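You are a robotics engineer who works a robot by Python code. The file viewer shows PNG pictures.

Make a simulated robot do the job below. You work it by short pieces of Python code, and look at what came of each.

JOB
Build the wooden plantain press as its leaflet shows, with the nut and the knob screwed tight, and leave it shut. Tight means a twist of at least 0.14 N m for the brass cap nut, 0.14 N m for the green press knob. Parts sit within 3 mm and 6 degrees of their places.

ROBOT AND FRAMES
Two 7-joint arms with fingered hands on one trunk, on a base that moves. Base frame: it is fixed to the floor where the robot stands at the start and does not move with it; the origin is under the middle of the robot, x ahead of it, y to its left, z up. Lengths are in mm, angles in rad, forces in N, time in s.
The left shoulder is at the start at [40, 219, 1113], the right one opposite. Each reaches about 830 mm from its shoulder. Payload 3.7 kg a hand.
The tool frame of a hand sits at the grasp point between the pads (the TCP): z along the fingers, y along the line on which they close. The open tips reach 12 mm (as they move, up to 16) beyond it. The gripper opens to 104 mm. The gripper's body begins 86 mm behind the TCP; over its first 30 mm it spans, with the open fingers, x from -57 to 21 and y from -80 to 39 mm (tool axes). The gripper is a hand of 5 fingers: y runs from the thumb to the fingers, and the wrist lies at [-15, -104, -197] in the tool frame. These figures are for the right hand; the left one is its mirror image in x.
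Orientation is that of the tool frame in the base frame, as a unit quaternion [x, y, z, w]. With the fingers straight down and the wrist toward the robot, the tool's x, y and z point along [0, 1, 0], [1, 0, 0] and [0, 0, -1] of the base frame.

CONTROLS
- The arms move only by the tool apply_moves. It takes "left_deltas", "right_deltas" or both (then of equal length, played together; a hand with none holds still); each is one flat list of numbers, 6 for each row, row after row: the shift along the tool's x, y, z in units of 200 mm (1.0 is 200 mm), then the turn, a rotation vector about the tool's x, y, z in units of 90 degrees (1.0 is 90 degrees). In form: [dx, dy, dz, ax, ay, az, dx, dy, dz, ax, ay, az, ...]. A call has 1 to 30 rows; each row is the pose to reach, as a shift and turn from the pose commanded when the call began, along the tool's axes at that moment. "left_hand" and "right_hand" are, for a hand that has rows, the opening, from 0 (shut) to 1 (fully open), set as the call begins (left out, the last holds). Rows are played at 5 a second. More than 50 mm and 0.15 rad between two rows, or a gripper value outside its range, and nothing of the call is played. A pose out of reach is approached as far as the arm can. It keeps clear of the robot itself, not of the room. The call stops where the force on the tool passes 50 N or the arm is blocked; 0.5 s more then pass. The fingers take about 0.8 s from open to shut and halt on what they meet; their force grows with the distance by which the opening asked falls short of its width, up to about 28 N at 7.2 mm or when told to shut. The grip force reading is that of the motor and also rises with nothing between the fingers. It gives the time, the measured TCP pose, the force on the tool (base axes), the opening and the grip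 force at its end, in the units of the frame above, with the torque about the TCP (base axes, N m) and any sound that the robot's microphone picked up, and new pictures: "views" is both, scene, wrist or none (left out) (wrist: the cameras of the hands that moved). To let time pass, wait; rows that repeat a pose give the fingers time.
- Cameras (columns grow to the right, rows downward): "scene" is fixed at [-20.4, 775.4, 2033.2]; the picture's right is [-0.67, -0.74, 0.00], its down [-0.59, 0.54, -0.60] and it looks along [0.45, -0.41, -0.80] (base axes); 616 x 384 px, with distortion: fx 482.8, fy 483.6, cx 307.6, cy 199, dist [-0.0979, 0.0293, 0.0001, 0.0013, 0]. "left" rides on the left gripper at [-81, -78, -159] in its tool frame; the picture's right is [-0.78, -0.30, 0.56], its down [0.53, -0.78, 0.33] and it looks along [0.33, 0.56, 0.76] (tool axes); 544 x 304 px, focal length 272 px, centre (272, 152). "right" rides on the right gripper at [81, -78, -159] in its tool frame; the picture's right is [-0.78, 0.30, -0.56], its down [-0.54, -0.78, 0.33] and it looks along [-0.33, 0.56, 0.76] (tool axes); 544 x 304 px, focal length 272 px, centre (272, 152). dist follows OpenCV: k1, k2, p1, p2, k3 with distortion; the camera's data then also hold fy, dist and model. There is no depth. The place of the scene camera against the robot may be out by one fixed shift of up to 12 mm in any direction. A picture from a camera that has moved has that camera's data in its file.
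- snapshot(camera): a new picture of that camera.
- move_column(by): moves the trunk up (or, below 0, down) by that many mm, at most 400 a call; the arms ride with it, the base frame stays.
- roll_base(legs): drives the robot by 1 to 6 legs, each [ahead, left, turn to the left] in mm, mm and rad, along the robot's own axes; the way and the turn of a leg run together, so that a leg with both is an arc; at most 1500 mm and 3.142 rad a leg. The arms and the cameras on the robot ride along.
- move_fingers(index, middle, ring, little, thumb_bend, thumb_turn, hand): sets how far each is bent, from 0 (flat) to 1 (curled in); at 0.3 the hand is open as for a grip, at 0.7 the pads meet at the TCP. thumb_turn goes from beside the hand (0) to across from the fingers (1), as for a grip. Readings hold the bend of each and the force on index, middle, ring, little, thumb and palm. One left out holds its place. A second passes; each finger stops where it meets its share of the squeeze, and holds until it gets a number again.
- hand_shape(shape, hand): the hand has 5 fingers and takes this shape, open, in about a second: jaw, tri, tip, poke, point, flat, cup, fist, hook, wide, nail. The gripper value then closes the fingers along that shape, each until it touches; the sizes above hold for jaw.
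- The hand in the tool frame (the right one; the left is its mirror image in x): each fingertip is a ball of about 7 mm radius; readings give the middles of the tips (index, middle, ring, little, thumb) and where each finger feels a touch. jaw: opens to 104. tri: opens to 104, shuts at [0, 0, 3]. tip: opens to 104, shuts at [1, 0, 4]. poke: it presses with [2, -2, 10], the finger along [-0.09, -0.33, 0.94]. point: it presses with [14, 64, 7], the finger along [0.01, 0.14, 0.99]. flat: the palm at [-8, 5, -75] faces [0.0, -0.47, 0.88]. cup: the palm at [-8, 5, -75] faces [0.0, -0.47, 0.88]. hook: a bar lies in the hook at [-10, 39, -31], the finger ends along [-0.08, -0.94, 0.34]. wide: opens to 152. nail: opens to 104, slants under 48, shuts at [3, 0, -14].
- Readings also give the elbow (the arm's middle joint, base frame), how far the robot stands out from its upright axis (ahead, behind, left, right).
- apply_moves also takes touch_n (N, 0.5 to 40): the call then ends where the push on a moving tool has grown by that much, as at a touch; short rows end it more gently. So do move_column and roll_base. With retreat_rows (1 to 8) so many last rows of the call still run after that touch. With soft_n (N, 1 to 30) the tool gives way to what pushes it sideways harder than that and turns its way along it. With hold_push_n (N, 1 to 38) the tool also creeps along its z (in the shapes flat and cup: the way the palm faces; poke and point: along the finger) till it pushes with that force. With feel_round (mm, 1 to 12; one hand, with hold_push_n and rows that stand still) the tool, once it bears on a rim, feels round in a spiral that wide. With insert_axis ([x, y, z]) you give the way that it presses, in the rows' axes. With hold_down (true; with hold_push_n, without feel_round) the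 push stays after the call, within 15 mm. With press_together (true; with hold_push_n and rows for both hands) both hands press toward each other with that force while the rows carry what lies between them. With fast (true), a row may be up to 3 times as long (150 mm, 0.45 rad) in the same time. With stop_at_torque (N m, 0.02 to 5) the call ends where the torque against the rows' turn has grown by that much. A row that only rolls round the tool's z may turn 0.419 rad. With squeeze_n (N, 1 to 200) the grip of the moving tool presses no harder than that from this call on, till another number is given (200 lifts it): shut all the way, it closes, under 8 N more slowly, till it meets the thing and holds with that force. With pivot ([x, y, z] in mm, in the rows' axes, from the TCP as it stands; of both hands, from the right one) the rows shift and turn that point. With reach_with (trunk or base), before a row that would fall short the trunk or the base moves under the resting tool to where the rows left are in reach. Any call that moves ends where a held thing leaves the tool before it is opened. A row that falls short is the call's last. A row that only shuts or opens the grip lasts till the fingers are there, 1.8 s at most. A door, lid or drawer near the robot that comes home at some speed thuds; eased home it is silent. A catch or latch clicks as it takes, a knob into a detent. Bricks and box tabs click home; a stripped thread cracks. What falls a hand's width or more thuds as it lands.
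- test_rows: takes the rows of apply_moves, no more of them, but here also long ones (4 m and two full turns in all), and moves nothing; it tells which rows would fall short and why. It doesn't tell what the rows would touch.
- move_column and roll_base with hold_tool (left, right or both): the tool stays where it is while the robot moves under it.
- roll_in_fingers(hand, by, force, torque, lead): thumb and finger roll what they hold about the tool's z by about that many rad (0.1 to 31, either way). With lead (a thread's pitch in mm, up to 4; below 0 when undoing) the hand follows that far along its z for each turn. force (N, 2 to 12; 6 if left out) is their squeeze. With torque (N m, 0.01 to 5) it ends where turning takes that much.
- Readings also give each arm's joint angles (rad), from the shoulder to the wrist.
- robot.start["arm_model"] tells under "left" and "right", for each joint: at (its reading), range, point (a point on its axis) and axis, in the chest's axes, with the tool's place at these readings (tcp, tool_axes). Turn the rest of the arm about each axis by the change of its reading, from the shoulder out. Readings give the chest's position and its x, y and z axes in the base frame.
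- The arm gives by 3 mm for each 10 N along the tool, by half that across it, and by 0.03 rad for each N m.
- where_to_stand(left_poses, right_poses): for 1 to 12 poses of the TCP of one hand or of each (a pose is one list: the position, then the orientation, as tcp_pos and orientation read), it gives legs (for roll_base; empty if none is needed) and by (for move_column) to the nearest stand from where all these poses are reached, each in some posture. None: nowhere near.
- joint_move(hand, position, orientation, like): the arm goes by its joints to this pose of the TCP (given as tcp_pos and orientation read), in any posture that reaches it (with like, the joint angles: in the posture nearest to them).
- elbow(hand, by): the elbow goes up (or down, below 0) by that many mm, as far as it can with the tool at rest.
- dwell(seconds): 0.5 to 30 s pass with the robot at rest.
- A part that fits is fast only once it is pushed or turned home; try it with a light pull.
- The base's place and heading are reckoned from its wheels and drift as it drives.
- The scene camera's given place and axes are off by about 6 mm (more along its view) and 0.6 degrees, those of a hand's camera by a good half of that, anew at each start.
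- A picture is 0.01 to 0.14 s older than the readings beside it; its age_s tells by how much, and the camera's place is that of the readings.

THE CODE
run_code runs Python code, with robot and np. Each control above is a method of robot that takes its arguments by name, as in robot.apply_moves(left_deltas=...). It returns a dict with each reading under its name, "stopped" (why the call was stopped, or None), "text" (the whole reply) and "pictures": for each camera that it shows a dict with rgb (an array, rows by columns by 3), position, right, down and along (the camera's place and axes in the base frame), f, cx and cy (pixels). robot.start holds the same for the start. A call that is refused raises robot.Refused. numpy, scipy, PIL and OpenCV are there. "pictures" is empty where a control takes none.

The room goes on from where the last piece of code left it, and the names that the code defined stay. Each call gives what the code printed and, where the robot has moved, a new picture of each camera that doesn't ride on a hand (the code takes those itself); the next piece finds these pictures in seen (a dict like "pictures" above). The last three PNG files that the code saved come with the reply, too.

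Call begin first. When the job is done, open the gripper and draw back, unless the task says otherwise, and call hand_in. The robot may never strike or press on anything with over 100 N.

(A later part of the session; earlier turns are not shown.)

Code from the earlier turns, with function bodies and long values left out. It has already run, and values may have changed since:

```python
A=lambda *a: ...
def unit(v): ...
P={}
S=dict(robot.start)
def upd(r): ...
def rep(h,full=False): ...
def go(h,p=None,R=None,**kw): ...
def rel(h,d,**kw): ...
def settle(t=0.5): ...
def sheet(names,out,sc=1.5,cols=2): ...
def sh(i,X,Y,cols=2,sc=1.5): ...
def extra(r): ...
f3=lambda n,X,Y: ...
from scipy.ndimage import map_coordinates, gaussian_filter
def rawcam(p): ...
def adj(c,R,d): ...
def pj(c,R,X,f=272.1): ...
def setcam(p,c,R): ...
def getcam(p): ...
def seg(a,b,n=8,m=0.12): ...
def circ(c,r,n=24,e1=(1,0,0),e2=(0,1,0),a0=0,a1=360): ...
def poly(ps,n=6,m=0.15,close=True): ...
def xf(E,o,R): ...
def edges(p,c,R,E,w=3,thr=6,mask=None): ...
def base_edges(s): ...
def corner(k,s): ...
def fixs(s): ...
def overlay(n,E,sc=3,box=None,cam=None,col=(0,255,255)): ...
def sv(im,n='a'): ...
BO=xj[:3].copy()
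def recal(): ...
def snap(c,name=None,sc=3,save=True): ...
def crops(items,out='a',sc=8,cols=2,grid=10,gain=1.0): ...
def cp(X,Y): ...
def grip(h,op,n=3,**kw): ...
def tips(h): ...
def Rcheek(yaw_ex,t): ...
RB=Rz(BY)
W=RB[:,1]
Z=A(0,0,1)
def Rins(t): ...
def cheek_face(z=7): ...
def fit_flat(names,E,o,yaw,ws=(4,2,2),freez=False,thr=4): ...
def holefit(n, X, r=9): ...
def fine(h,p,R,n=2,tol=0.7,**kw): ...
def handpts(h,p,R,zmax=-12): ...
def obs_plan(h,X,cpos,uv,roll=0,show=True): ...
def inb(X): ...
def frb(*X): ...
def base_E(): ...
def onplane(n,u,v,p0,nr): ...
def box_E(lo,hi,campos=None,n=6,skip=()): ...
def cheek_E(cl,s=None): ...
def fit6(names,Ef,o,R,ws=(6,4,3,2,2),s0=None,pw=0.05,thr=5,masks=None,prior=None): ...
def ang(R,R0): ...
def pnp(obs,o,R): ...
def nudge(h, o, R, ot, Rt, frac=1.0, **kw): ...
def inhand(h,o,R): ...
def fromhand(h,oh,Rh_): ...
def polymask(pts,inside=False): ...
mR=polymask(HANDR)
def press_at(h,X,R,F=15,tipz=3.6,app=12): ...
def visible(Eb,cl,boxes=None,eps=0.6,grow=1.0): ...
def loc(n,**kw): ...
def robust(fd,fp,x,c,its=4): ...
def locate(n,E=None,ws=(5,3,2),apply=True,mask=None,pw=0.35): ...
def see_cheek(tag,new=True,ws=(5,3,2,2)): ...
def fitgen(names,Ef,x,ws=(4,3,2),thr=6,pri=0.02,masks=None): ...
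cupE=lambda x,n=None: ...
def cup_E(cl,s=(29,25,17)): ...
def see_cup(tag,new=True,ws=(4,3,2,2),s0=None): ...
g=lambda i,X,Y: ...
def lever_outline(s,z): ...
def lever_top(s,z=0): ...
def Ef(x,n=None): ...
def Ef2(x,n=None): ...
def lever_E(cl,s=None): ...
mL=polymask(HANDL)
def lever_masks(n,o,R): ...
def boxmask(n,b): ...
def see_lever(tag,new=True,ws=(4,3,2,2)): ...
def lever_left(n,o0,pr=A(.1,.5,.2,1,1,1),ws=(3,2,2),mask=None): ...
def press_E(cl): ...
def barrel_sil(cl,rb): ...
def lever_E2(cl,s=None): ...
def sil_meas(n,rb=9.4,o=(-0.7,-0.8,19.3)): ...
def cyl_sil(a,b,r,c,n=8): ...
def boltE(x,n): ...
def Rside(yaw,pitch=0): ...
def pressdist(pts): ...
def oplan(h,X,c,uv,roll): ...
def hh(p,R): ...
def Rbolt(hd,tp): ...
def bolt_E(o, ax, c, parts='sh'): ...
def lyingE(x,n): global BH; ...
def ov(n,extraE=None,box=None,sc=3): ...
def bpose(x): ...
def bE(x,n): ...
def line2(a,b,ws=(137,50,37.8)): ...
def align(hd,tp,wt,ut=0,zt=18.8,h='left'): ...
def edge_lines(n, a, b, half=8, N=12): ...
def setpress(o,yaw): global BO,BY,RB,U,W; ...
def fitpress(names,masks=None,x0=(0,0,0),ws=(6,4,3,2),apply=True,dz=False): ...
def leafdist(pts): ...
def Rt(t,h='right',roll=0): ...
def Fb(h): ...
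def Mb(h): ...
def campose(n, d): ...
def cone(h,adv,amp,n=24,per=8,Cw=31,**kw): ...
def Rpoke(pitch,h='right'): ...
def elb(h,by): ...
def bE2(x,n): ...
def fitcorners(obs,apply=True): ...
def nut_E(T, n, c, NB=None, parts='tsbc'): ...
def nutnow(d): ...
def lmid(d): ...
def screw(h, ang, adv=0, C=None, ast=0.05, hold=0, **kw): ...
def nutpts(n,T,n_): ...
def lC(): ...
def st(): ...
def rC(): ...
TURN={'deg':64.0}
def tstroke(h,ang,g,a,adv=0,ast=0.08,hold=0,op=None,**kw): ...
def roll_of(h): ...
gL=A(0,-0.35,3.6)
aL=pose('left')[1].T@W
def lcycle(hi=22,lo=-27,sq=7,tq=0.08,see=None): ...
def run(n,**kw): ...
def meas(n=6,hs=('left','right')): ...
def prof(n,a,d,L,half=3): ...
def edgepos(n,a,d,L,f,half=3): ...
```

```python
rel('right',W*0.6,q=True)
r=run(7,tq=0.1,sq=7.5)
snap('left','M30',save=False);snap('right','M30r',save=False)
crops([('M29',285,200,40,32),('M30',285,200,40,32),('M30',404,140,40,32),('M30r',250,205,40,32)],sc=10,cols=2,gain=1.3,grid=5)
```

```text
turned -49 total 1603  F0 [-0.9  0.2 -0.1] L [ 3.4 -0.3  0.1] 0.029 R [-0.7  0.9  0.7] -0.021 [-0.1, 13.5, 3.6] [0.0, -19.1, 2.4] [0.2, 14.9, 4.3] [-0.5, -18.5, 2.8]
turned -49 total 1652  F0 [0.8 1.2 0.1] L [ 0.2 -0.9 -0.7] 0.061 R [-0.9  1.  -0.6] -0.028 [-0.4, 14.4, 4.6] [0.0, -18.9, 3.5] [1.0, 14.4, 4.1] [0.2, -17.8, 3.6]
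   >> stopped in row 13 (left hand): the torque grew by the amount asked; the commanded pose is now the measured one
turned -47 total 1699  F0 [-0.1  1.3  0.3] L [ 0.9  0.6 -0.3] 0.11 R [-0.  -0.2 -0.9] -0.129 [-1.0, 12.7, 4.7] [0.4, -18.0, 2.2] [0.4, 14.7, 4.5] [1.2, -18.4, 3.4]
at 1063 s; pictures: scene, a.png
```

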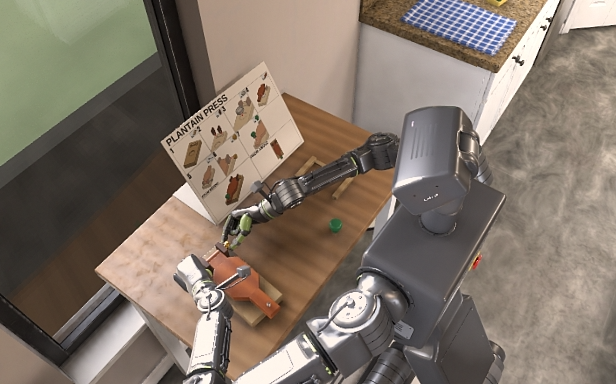

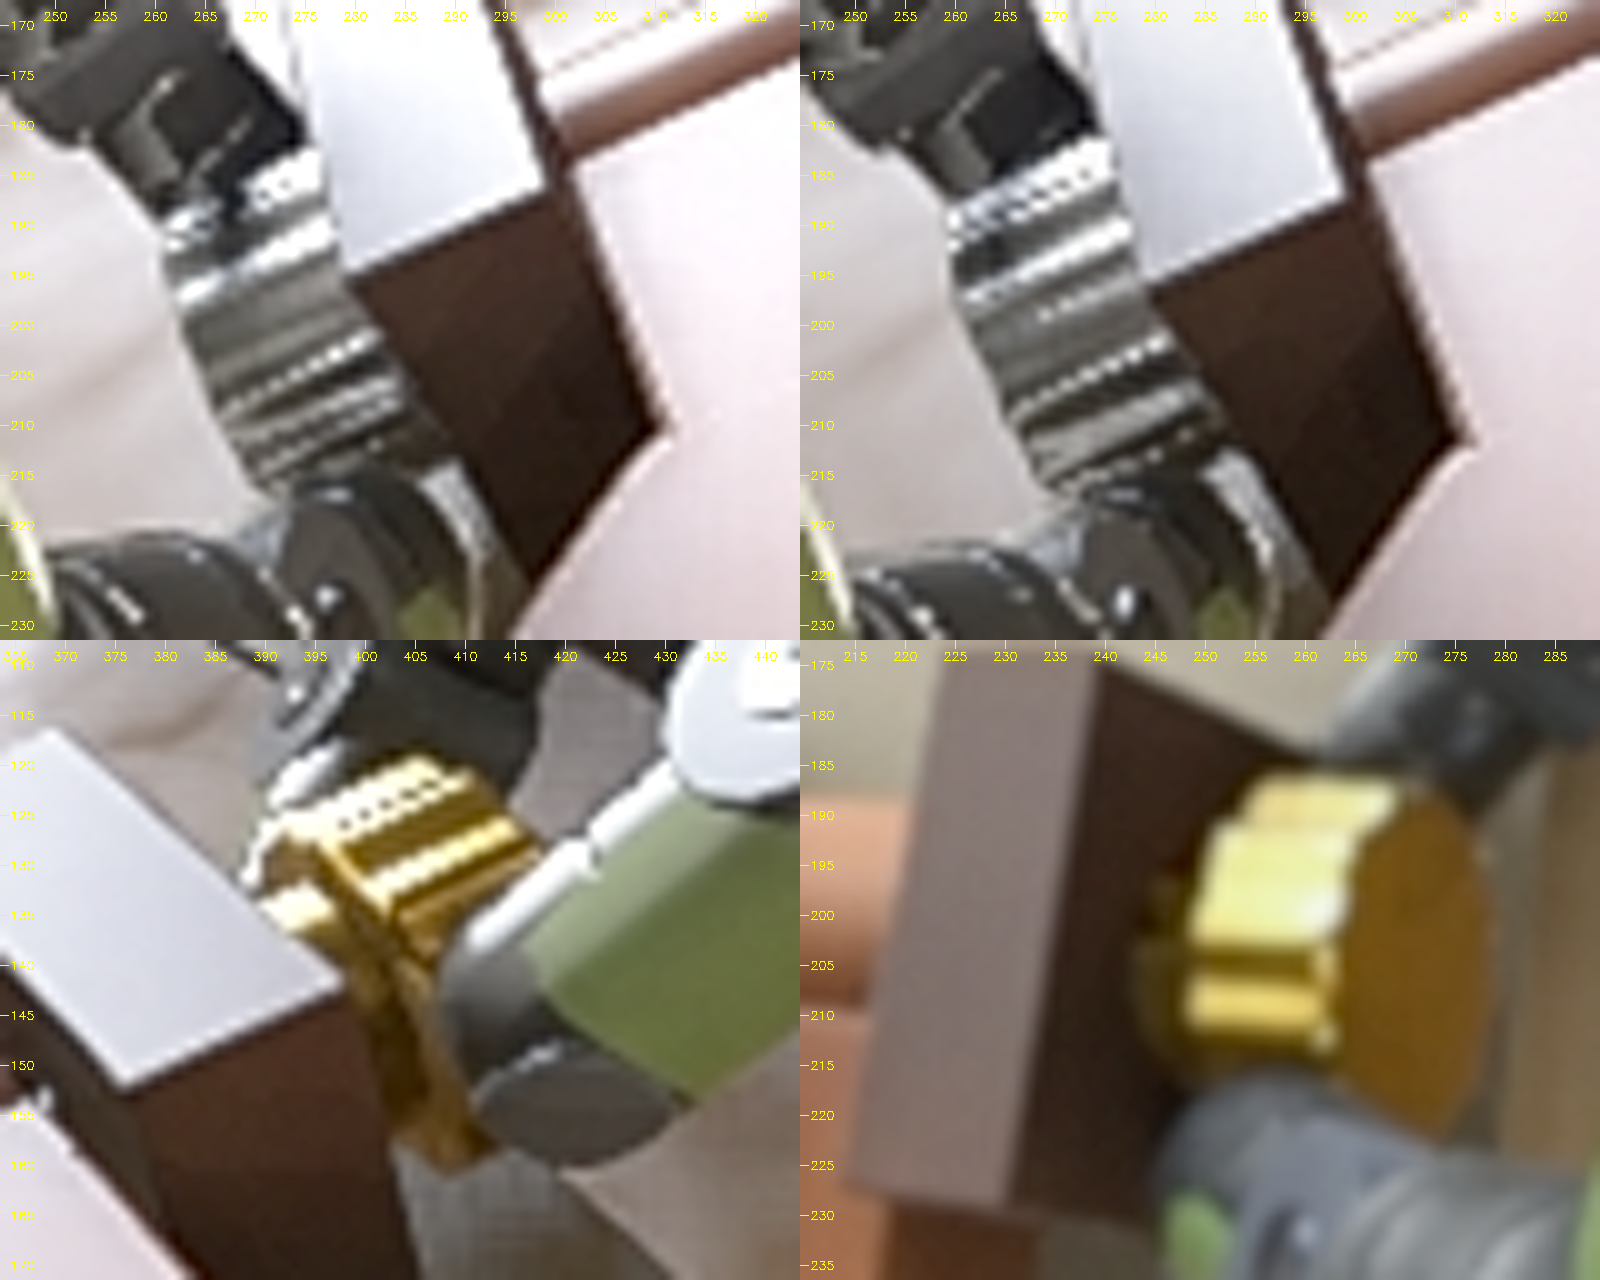

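```python
mm=meas(5);print('now',mm)
grip('left',0.28,2)
tstroke('left',18-roll_of('left'),gL,aL,ast=0.13,hold=1)
m0=meas(8);print('open',m0)
grip('left',0,4,squeeze_n=7);grip('left',0,2,squeeze_n=11)
def tighten(goal,n=12,da=-3):
    for i in range(n):
        r,a=tstroke('left',da,gL,aL,ast=0.02,hold=1);TURN['deg']-=a
        m=meas(4);tl=m['left'][4]-m0['left'][4];tr=m['right'][4]-m0['right'][4]
        print('%.0f roll %.0f TL %.3f TR %.3f'%(TURN['deg'],roll_of('left'),tl,tr),m['left'][:3].round(1),m['right'][:3].round(1),S['left_fingertips'][0],S['left_fingertips'][4],S['right_fingertips'][0],S['right_fingertips'][4])
        if (tl-tr)/2>goal or r['stopped'] or roll_of('left')<-26: break
        if abs(S['right_fingertips'][0][0]-S['right_fingertips'][4][0])>7 or abs(S['left_fingertips'][0][0]-S['left_fingertips'][4][0])>5: print('skew');break
tighten(0.17)
snap('left','M31',save=False);snap('right','M31r',save=False)
crops([('M30r',250,205,40,32),('M31',285,200,40,32),('M31',404,140,40,32),('M31r',250,205,40,32)],sc=10,cols=2,gain=1.3,grid=5)
```

```text
now {'left': array([-0.09, -0.59, -0.18,  0.01,  0.07,  0.02]), 'right': array([-0.19, -0.57, -0.9 , -0.  , -0.07,  0.01])}
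open {'left': array([-0.09,  0.01,  0.29, -0.  ,  0.01,  0.  ]), 'right': array([ 0.12,  0.27,  0.19, -0.01, -0.  ,  0.01])}
1702 roll 15 TL 0.007 TR -0.012 [-1.9 -0.2  0.8] [0.1 0.7 0.3] [0.2, 12.8, 3.4] [0.1, -19.4, 2.2] [0.3, 14.1, 3.5] [-0.4, -18.2, 3.2]
1705 roll 12 TL 0.007 TR -0.035 [-0.5  0.2  0.2] [-0.1  0.3  0.1] [-0.6, 13.9, 4.2] [0.6, -18.6, 3.1] [0.3, 14.1, 3.5] [-0.4, -18.2, 3.2]
1708 roll 9 TL 0.026 TR -0.040 [-0.3  0.4 -0. ] [0.2 0.6 0.4] [-1.2, 13.3, 4.3] [0.4, -19.0, 3.3] [0.3, 14.1, 3.5] [-0.2, -19.1, 2.6]
1711 roll 6 TL 0.036 TR -0.091 [0.6 0.1 0.1] [ 0.1  0.1 -0.4] [-1.2, 13.3, 4.3] [-1.0, -19.5, 2.5] [0.3, 14.1, 3.5] [-0.2, -19.1, 2.6]
1714 roll 3 TL 0.064 TR -0.084 [-0.2  0.3 -0.2] [-0.1 -0.3  0.2] [-1.2, 13.3, 4.3] [-1.0, -17.5, 2.8] [0.3, 14.1, 3.5] [-0.2, -19.1, 2.6]
1717 roll 0 TL 0.080 TR -0.092 [-0.1 -0.5  0. ] [-0.1  0.2 -0.2] [-0.9, 14.1, 3.5] [-1.0, -17.5, 2.8] [-0.1, 15.8, 5.2] [0.6, -17.5, 2.8]
1720 roll -3 TL 0.086 TR -0.089 [-0.2  0.7  0.6] [ 0.1 -0.3  0.8] [-0.9, 14.1, 3.5] [-1.0, -17.5, 2.8] [0.1, 14.9, 4.2] [-0.3, -18.1, 3.5]
1723 roll -6 TL 0.076 TR -0.083 [-0.2  0.7  0. ] [0.1 0.1 0.5] [-0.9, 14.1, 3.5] [-1.0, -17.5, 2.8] [0.1, 14.9, 4.2] [-0.3, -18.1, 3.5]
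1726 roll -9 TL 0.106 TR -0.087 [-0.2 -0.2  0.7] [ 0.4 -0.   0.9] [-0.3, 13.8, 4.2] [-0.1, -18.2, 3.7] [0.1, 14.9, 4.2] [0.4, -19.3, 3.8]
1729 roll -12 TL 0.003 TR 0.017 [0.9 0.3 0.3] [ 0.1 -0.1  0.8] [0.4, 13.3, 3.9] [-0.1, -18.2, 3.7] [0.1, 14.9, 4.2] [0.6, -18.1, 3.0]
1732 roll -15 TL 0.011 TR -0.027 [0.8 0.9 0.4] [-0.4 -0.4  0.6] [-0.2, 12.3, 3.7] [-0.1, -18.2, 3.7] [1.0, 15.0, 5.0] [0.0, -18.0, 3.3]
1735 roll -18 TL 0.030 TR -0.045 [1.  1.3 0.3] [-0.3 -0.3  0. ] [-0.2, 12.3, 3.7] [-0.1, -18.2, 3.7] [1.0, 15.0, 5.0] [1.1, -18.9, 2.8]
at 1113 s; pictures: scene, a.png
```

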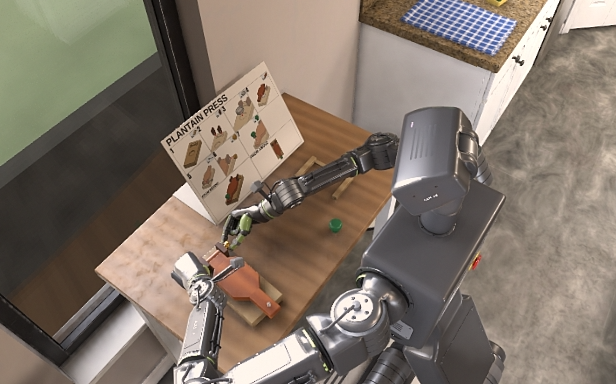

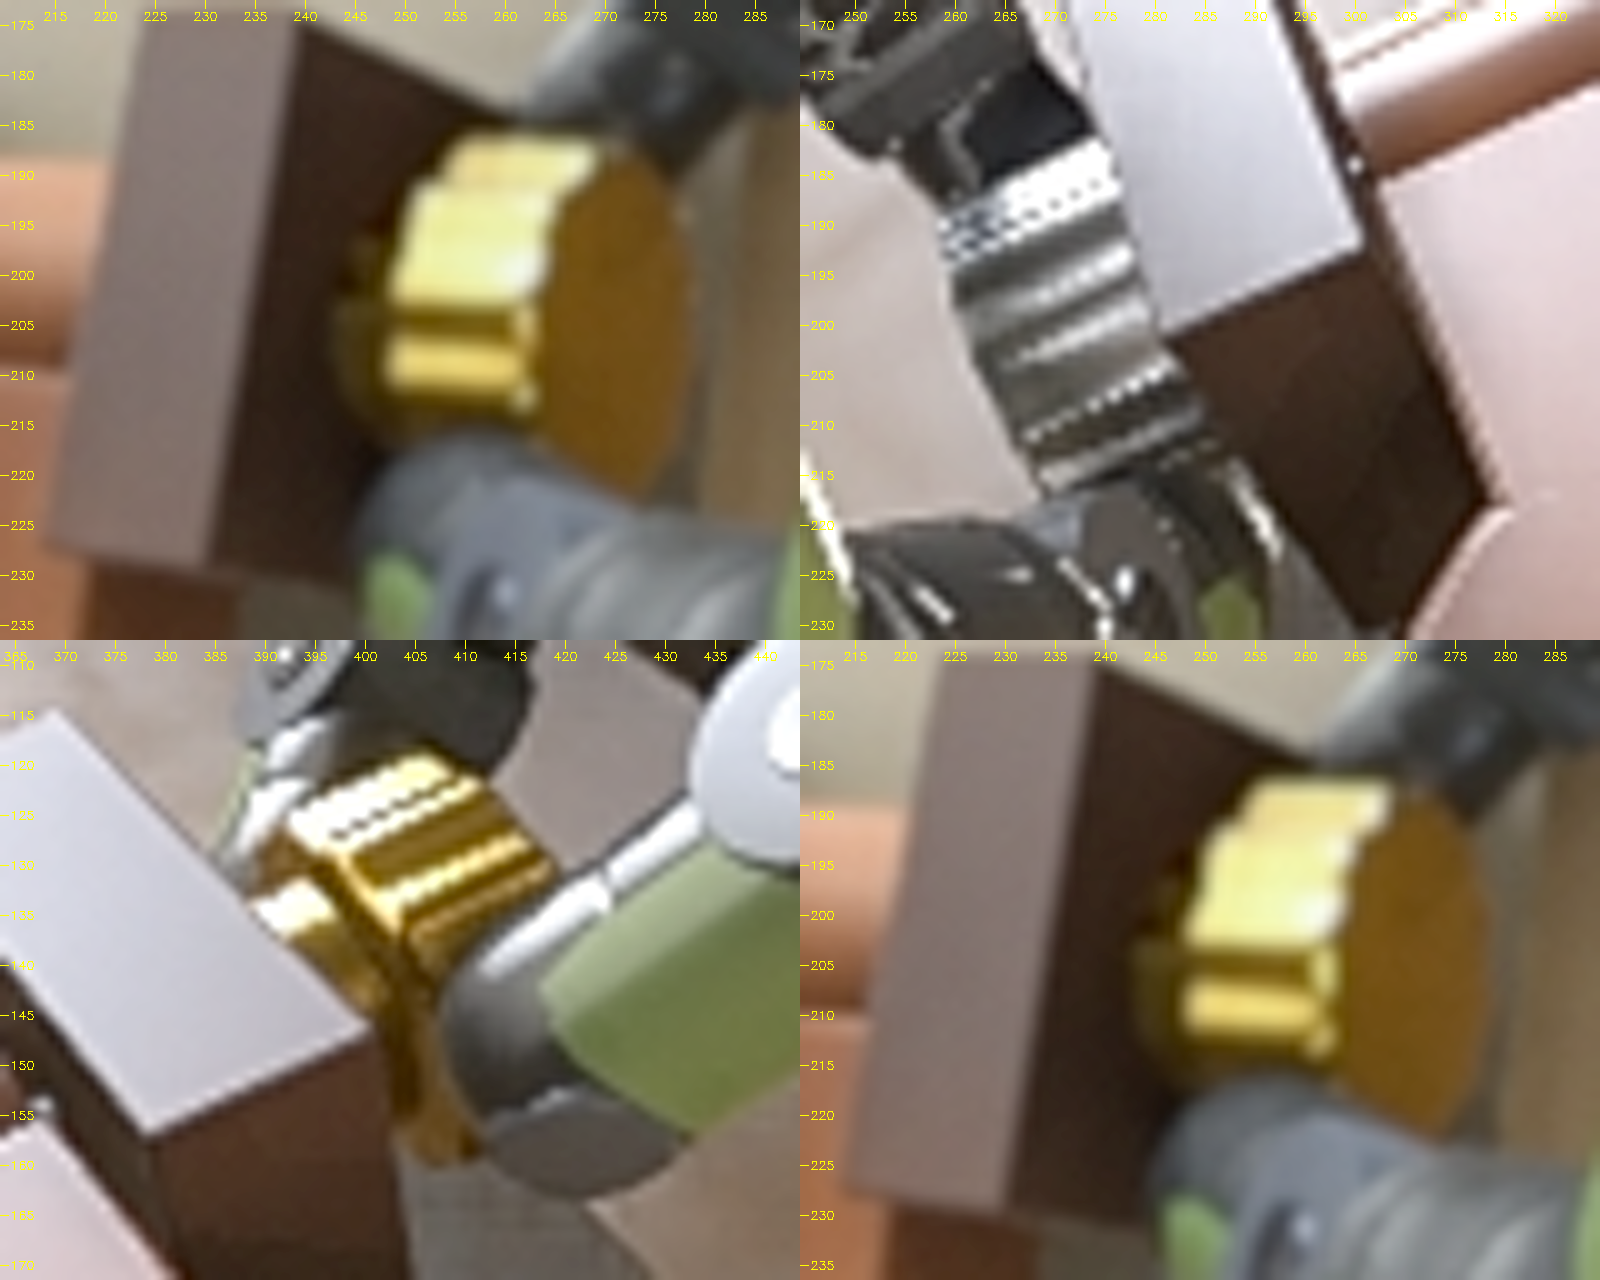

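```python
grip('left',0.28,2)
tstroke('left',20-roll_of('left'),gL,aL,ast=0.13,hold=1)
snap('left','M32',save=False);snap('right','M32r',save=False)
grip('left',0,4,squeeze_n=7)
r=upd(robot.apply_moves(left_deltas=[0.]*12,right_deltas=[0.]*12,left_hand=0.,right_hand=0.,squeeze_n=18));extra(r);st()
snap('left','M33',save=False)
log=[]
for i in range(9):
    r,a=tstroke('left',-5,gL,aL,ast=0.05);TURN['deg']-=a
    print('%.0f roll %.0f t %.1f'%(TURN['deg'],roll_of('left'),S['time']),Mb('left')[1],Mb('right')[1],Fb('left'),Fb('right'),S['left_fingertips'][0],S['left_fingertips'][4],S['right_fingertips'][0],S['right_fingertips'][4])
    if (Mb('left')[1]-Mb('right')[1])/2>0.19 or r['stopped']: break
    if abs(S['right_fingertips'][0][0]-S['right_fingertips'][4][0])>8 or abs(S['left_fingertips'][0][0]-S['left_fingertips'][4][0])>5: print('skew');break
m=meas(3);print(m)
snap('left','M34',save=False);snap('right','M34r',save=False)
r=upd(robot.apply_moves(left_deltas=[0.]*6,right_deltas=[0.]*6,left_hand=0.28,right_hand=0.,squeeze_n=10));extra(r);st()
crops([('M33',285,200,40,32),('M34',285,200,40,32),('M32r',250,205,40,32),('M34r',250,205,40,32)],sc=10,cols=2,gain=1.3,grid=5)
```

```text
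L F [-0.3  1.1  0.4] M [ 0.03 -0.04  0.03] [-1.1, 10.9, 3.7] [0.5, -20.4, 3.4] 16.7 
  R F [ 0.3 -2.8 -1.4] M [-0.02 -0.01 -0.08] [4.0, 14.5, 5.1] [1.3, -17.7, 3.2] 18.0
1740 roll 15 t 1120.8 -0.01 -0.027 [-0.6  1.2 -0.2] [-1.7 -2.  -1.6] [-1.1, 10.9, 3.7] [0.1, -19.9, 3.6] [4.0, 14.5, 5.1] [1.3, -17.7, 3.2]
1744 roll 10 t 1121.6 0.076 -0.026 [-0.   0.9 -1.9] [-0.6 -2.  -1.3] [-0.5, 11.9, 4.0] [0.1, -19.9, 3.6] [4.0, 14.5, 5.1] [2.0, -17.9, 3.0]
1750 roll 5 t 1122.5 0.081 -0.088 [ 0.1  2.  -2.5] [-0.1 -2.4 -3.2] [-0.5, 11.9, 4.0] [-0.4, -19.6, 2.1] [4.0, 14.5, 5.1] [2.0, -17.9, 3.0]
1754 roll 0 t 1123.4 0.106 -0.091 [-0.1  2.7 -2. ] [ 1.1 -1.2 -2.9] [-0.5, 11.9, 4.0] [-0.4, -19.6, 2.1] [4.0, 14.5, 5.1] [2.0, -17.9, 3.0]
1759 roll -5 t 1124.0 0.12 -0.141 [ 1.4  0.6 -2.3] [ 0.6 -1.3 -2.6] [-0.5, 11.9, 4.0] [-0.4, -19.6, 2.1] [2.4, 14.3, 5.1] [2.0, -17.9, 3.0]
1764 roll -10 t 1124.8 0.162 -0.17 [ 1.6  1.4 -4.2] [ 0.1 -2.  -2.7] [-0.5, 11.9, 4.0] [-1.7, -18.4, 2.1] [2.3, 14.1, 4.4] [2.8, -18.4, 2.7]
1769 roll -15 t 1125.5 0.201 -0.101 [ 0.8  1.1 -4.9] [-1.4 -1.   0.6] [-1.1, 11.2, 4.1] [-0.2, -17.2, 1.4] [0.6, 14.2, 3.9] [5.6, -19.1, 2.4]
   >> heard: pop, pop
1775 roll -20 t 1126.4 -0.01 0.027 [ 2.8  3.1 -0.5] [-3.1 -0.2 -0.9] [-3.1, -1.0, 0.1] [2.0, -8.2, -0.2] [1.2, 11.9, 3.4] [6.2, -15.5, 1.8]
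skew
{'left': array([ 3.05,  2.89, -0.27, -0.03, -0.01, -0.03]), 'right': array([-2.74, -0.38,  0.9 ,  0.04,  0.08,  0.06])}
  L F [-0.8  0.2  2.8] M [-0.01  0.06 -0.03] [0.3, 21.8, 4.5] [-0.9, -23.4, 3.2] 0.0 
  R F [-0.4 -0.2 -0.6] M [-0.03 -0.02 -0.05] [1.2, 11.9, 3.4] [-0.1, -15.7, 3.2] 8.9
at 1130 s; pictures: scene, a.png
```

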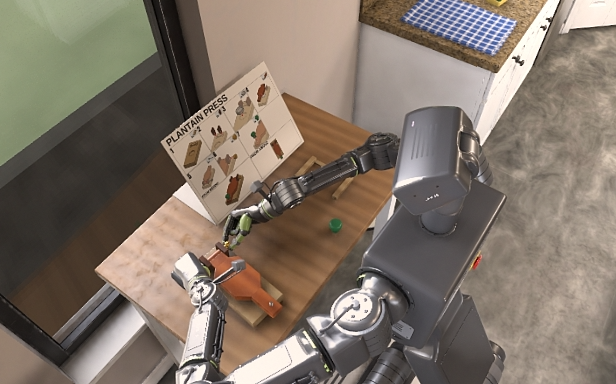

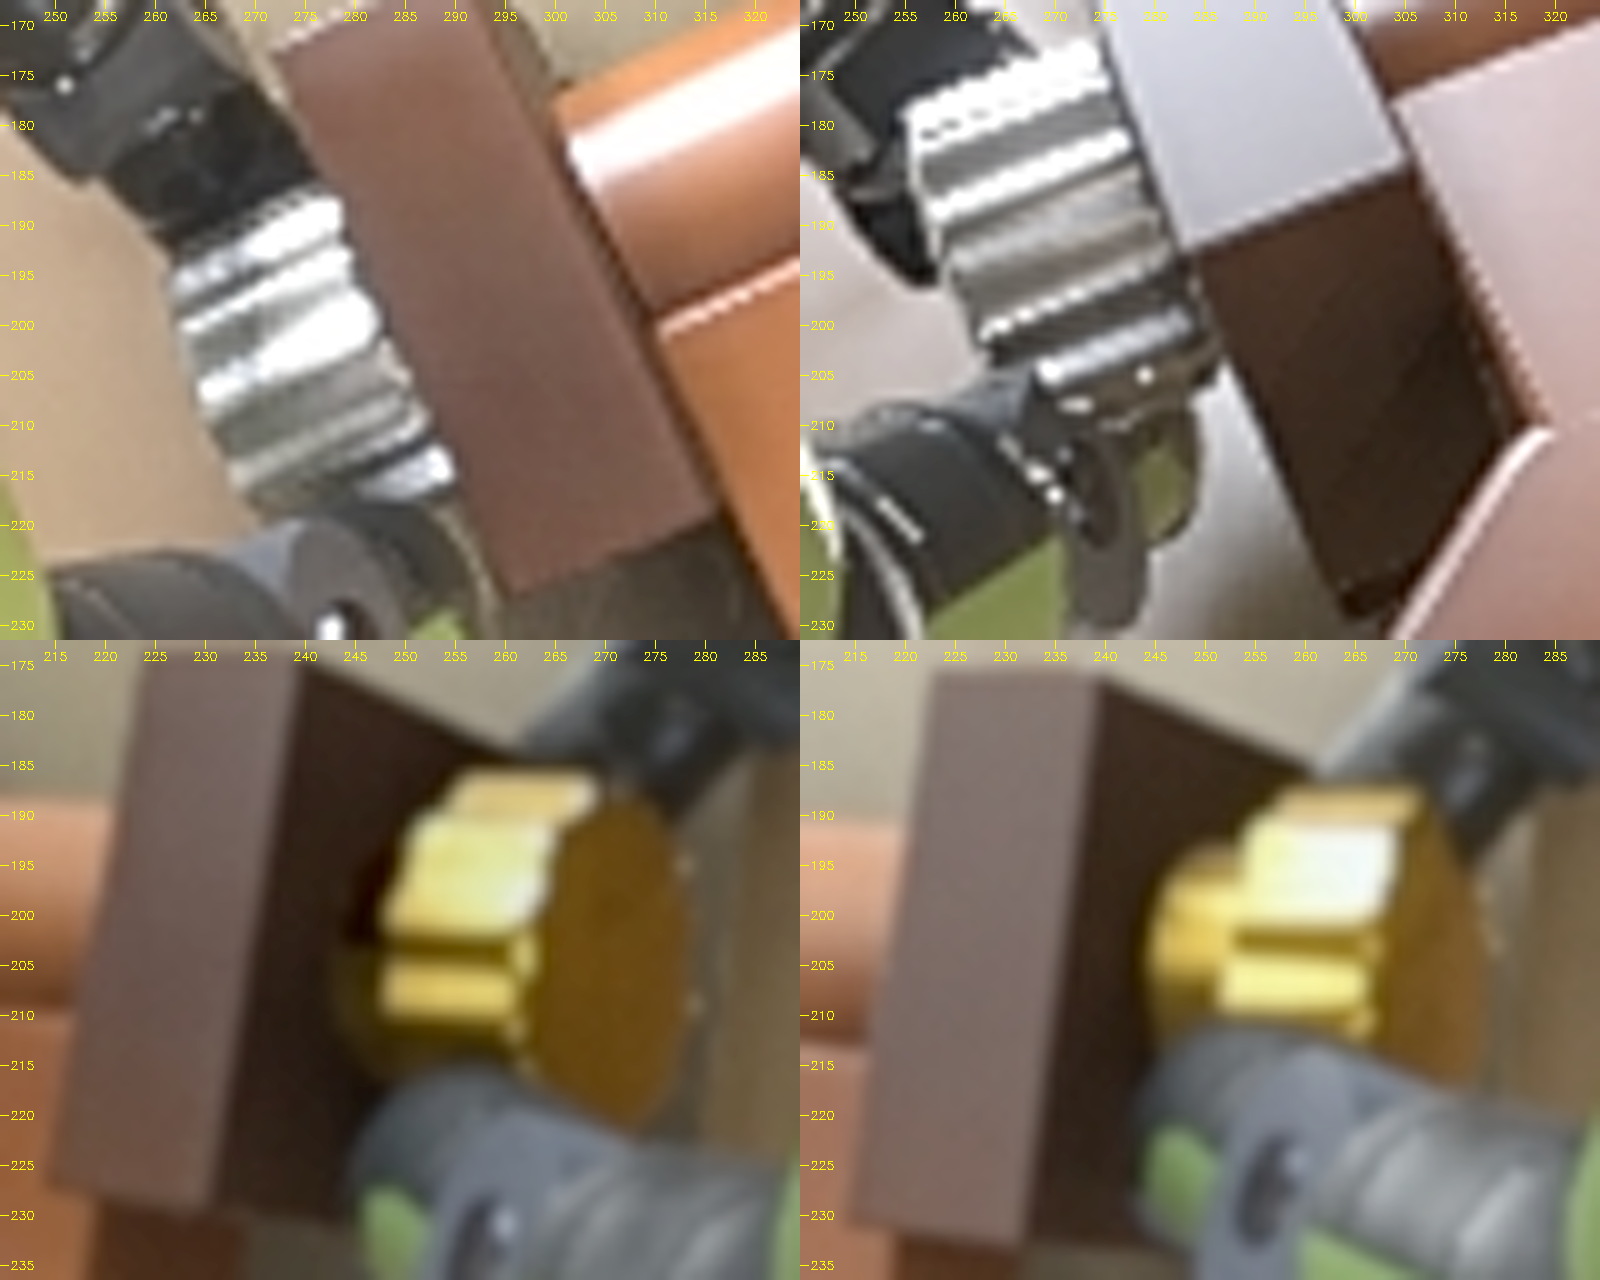

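```python
snap('left','M35');snap('right','M35r');snap('scene','S35',save=False)
rep('left',True);rep('right',True)
crops([('S35',235,275,60,50)],sc=8,cols=1)
```

```text
left t=1130 p=[639.7 600.4 908.2] F=[-0.8  0.1  2.8] M=[-0.01  0.06 -0.03] op=30.6 ff=0.1 [0.0, 0.0, 0.0, 0.1, 3.0, 0.0] stop=None
  R cols [[0.009, 0.971, -0.238], [0.937, 0.075, 0.341], [0.349, -0.226, -0.909]] 
  q [1.25, 1.145, -1.761, 1.943, 0.119, -0.473, 1.648] elb [244.4, 800.4, 1169.4] 
  tips [[0.3, 21.8, 4.5], [9.9, -3.4, -47.0], [24.4, -6.3, -55.6], [37.1, -8.2, -62.4], [-0.9, -23.4, 3.2]]
right t=1130 p=[648.6 497.3 909.2] F=[-0.4 -0.2 -0.6] M=[-0.03 -0.02 -0.05] op=11.9 ff=10.0 [8.9, 0.0, 0.0, 0.0, 8.8, 0.0] stop=None
  R cols [[0.253, 0.52, 0.816], [0.938, 0.076, -0.339], [-0.239, 0.851, -0.468]] 
  q [0.923, 0.36, -1.339, 1.597, 0.592, -0.661, 2.028] elb [522.7, 27.9, 1040.0] 
  tips [[1.2, 11.9, 3.4], [-7.8, -2.3, -59.7], [-24.6, -3.9, -65.2], [-35.9, -5.3, -69.5], [-0.1, -15.7, 3.2]]
at 1130 s; pictures: M35.png, M35r.png, a.png
```

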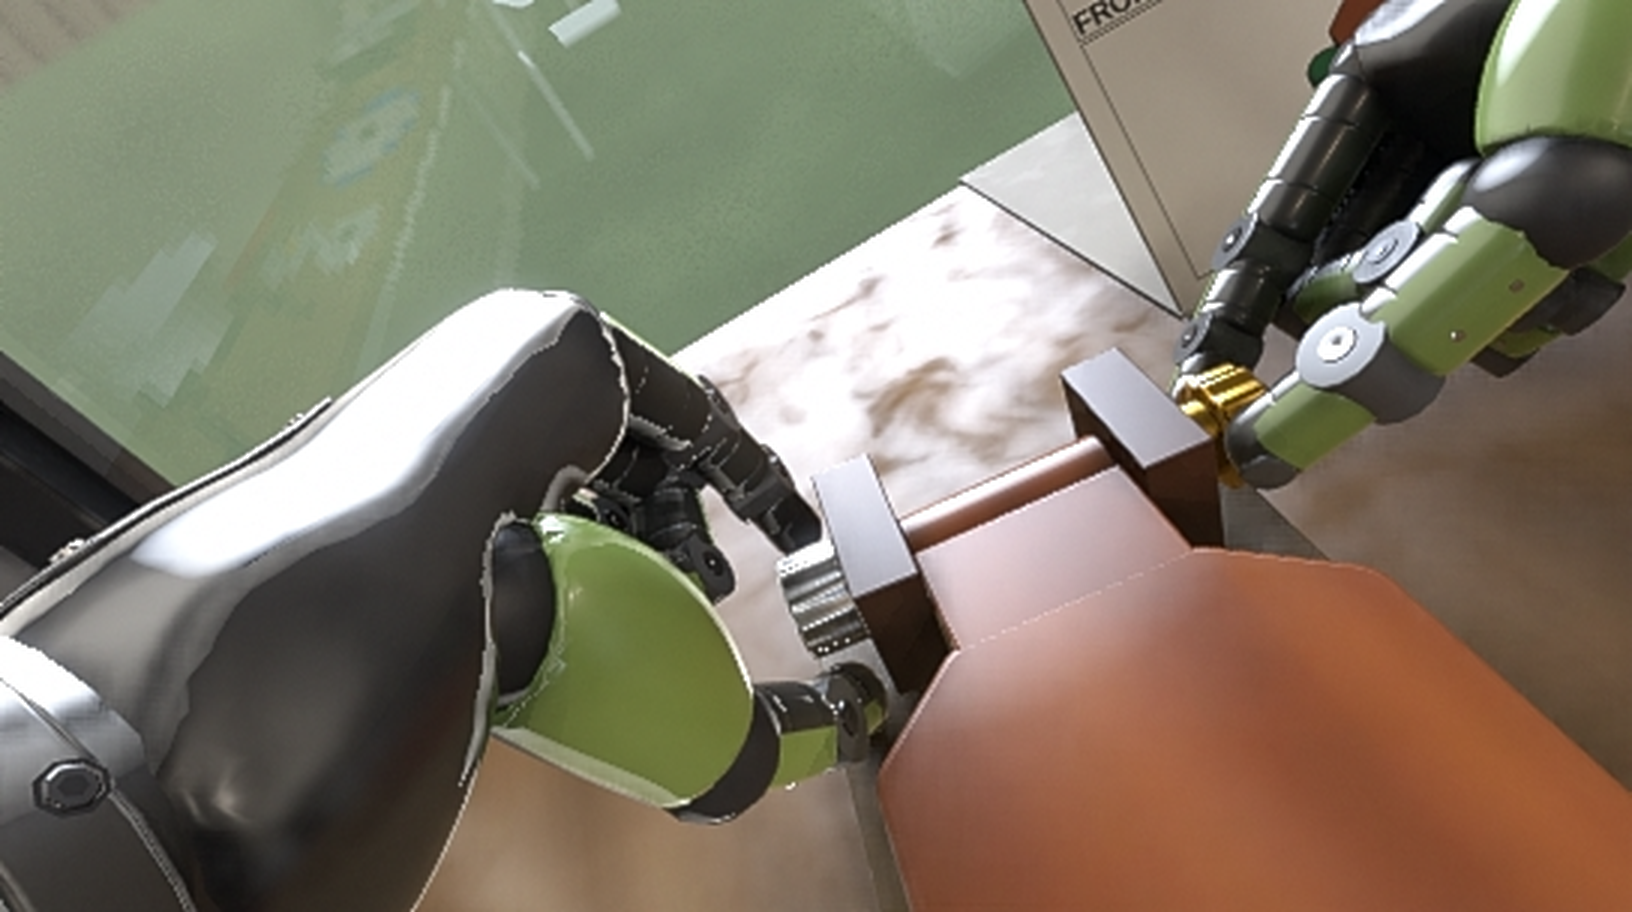

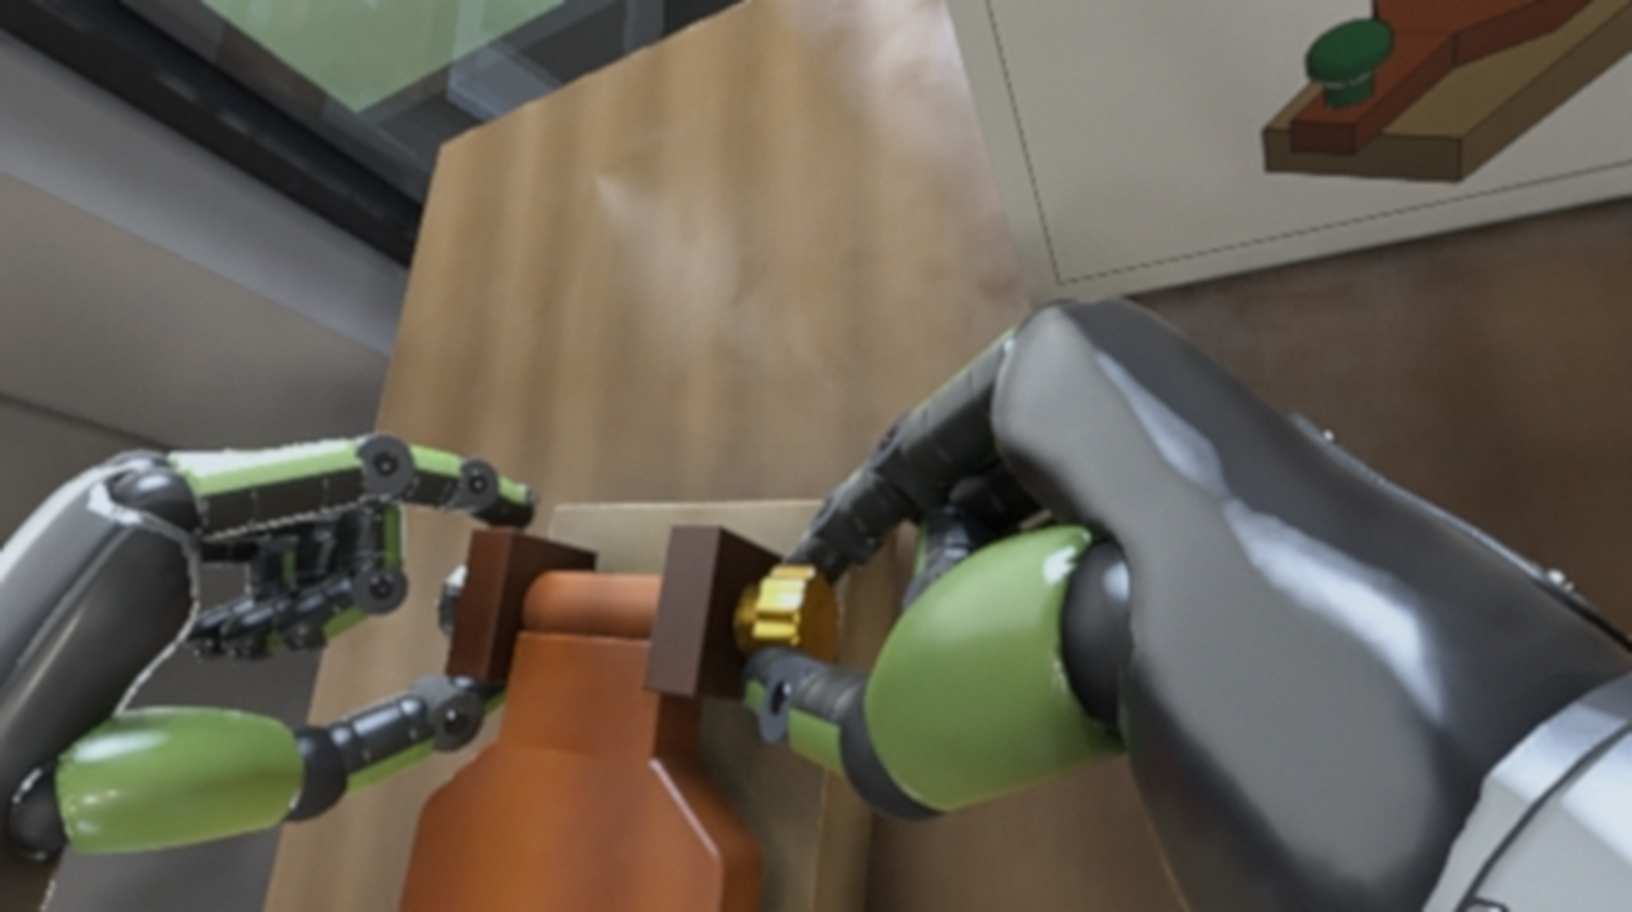

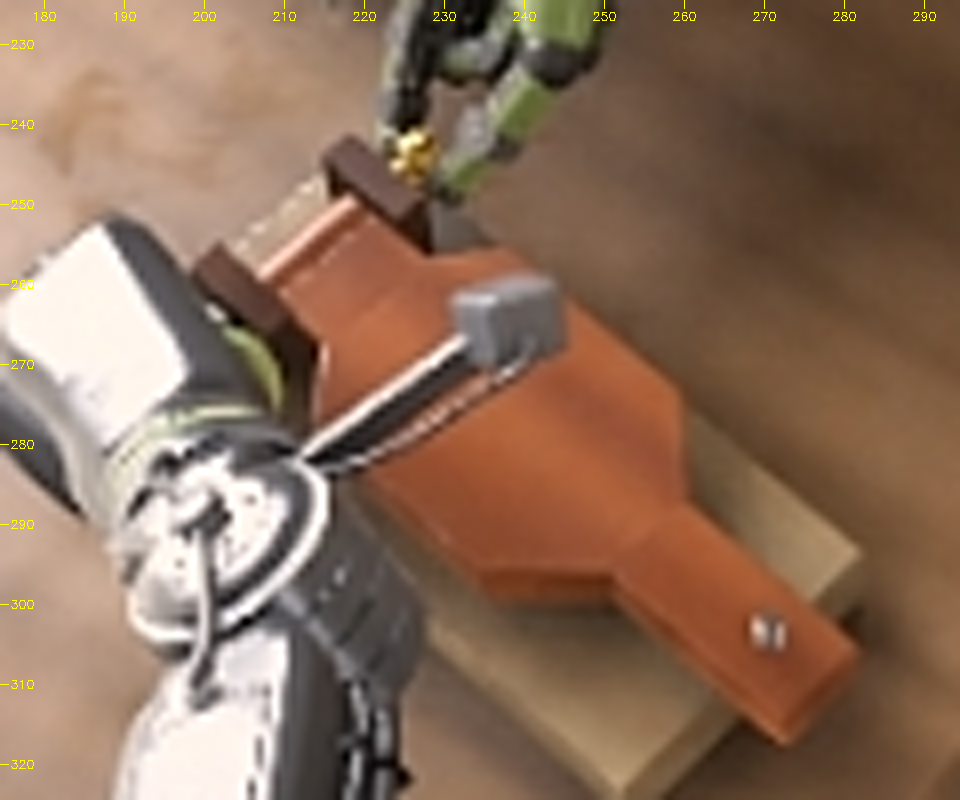

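```python
rel('left',Z*1.5+W*4,step=2,q=True);rel('left',W*22+Z*4,step=6,hold=1)
grip('right',0.33,3);rep('right')
rel('right',-W*22+Z*6,step=6,hold=1)
go('left',frb(0,115,60),Rpoke(45,'left'),step=12,ast=0.08,hold=1)
go('right',frb(-10,-100,55),Rt(60),step=10,ast=0.08,hold=1)
snap('left','M36',save=False);snap('right','M36r',save=False)
campose('M36',(-1.5,-0.5,-2));campose('M36r',(-1,-1,-1))
sv(ov('M36'),'a');sv(ov('M36r'),'b')
```

```text
left t=1133 p=[635.4 625.7 914.8] F=[-0.3 -0.6  0.1] M=[-0.03  0.01  0.01] op=29.4 ff=0.0 [0.0, 0.0, 0.0, 0.0, 0.1, 0.0] stop=None
right t=1134 p=[648.9 497.2 909.2] F=[ 0.6 -0.7  0.5] M=[0.03 0.05 0.  ] op=34.8 ff=0.1 [0.1, 0.1, 0.0, 0.0, 0.0, 0.1] stop=None
right t=1135 p=[649.7 474.1 915.3] F=[-0.4  0.9  0. ] M=[-0.02  0.05  0.01] op=34.8 ff=0.1 [0.1, 0.0, 0.0, 0.0, 0.0, 0.0] stop=None
left t=1138 p=[630.4 669.4 949. ] F=[0.2 0.  0.6] M=[-0.03 -0.02 -0.01] op=29.4 ff=0.1 [0.0, 0.1, 0.0, 0.1, 0.0, 0.0] stop=None
right t=1139 p=[638.5 456.1 944.6] F=[ 0.  -0.1  0.7] M=[-0.01  0.   -0.03] op=34.8 ff=0.0 [0.0, 0.0, 0.1, 0.0, 0.1, 0.1] stop=None
at 1139 s; pictures: scene, a.png, b.png
```

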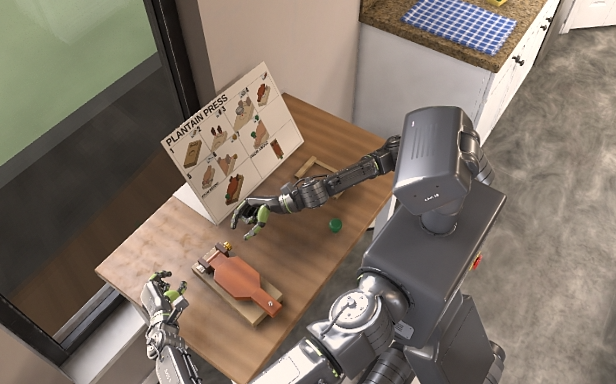

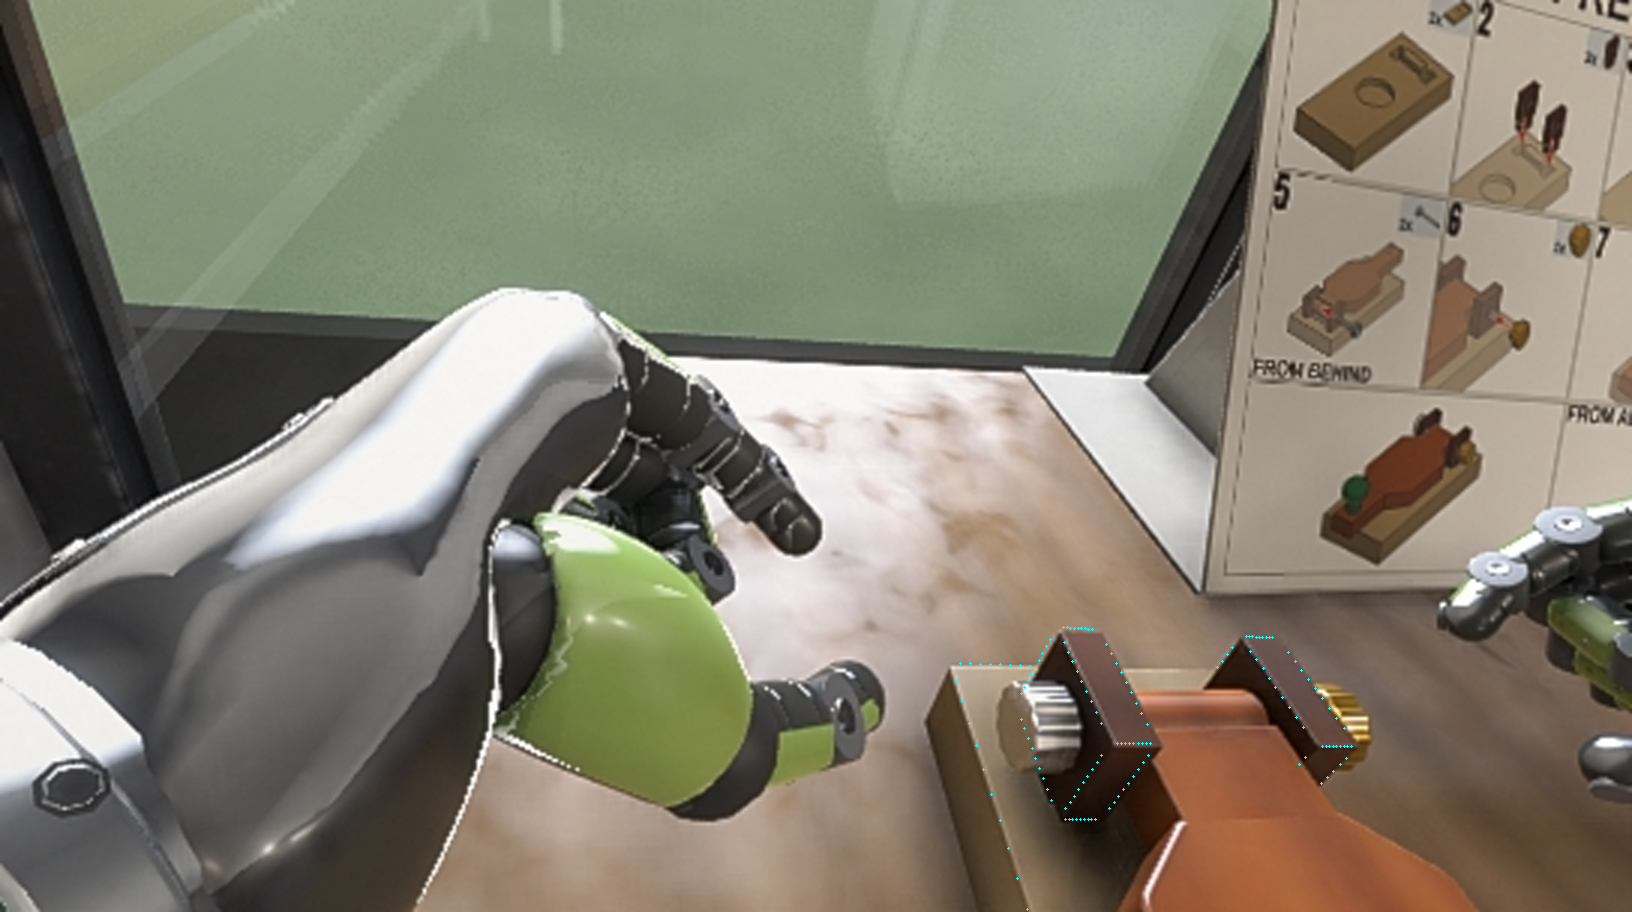

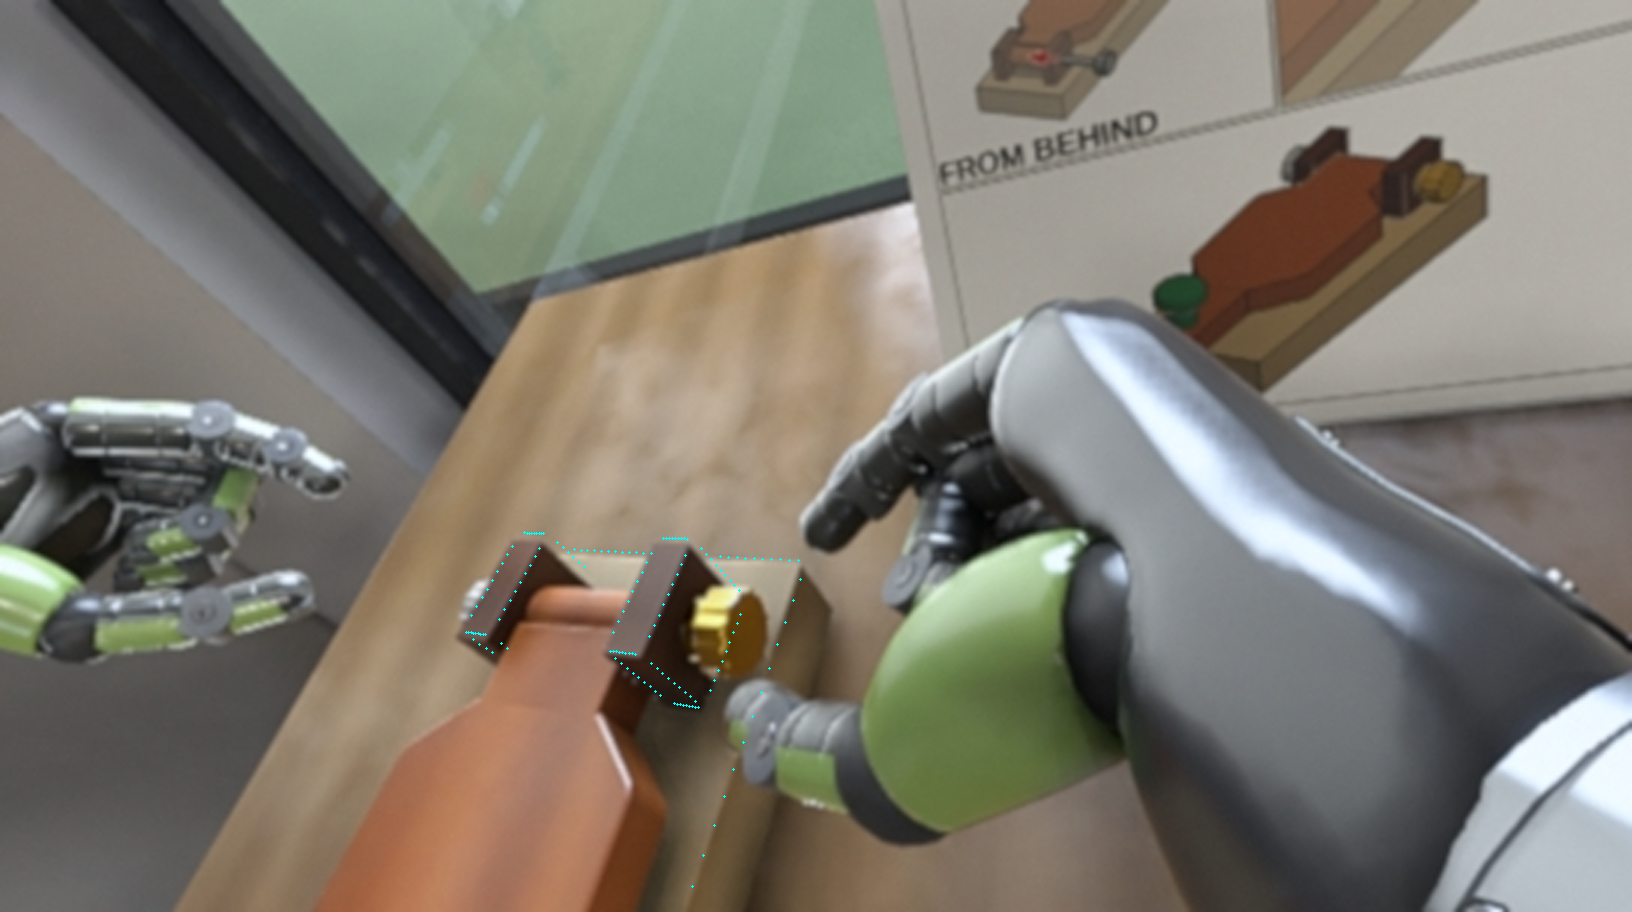

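```python
fitpress(['M36','M36r'],{'M36r':mR,'M36':mL},ws=(4,3,2))
dR_=loc('M36r',mask=mR);dL_=loc('M36',mask=mL)
T=frb(0,-55.5,18.4)
crops([('M36',395,240,75,45,np.vstack([xf(press_E(inb(getcam('M36')[0])),BO,RB)[:,:3],bolt_E(frb(0,44.5,18.8),-W,getcam('M36')[0],'he')[:,:3]])),('M36r',210,208,75,45,np.vstack([xf(press_E(inb(getcam('M36r')[0])),BO,RB)[:,:3],nut_E(T,W,getcam('M36r')[0])[:,:3]]))],sc=9,cols=1,gain=1.5)
```

```text
fitgen [-1.25  0.18  1.77] med 0.41 inl 147/248
press [640.02 554.19 889.34] 5.293010929024316
locate M36r [-1.37 -2.25 -0.64 -0.79  1.88  2.6 ] med 0.43 inl 79/138 origin shift [-1.32  0.11 -1.63]
locate M36 [-1.1  -2.31 -0.2  -0.26  0.56 -0.2 ] med 0.30 inl 84/119 origin shift [-0.99 -0.83 -1.88]
at 1139 s; pictures: a.png
```

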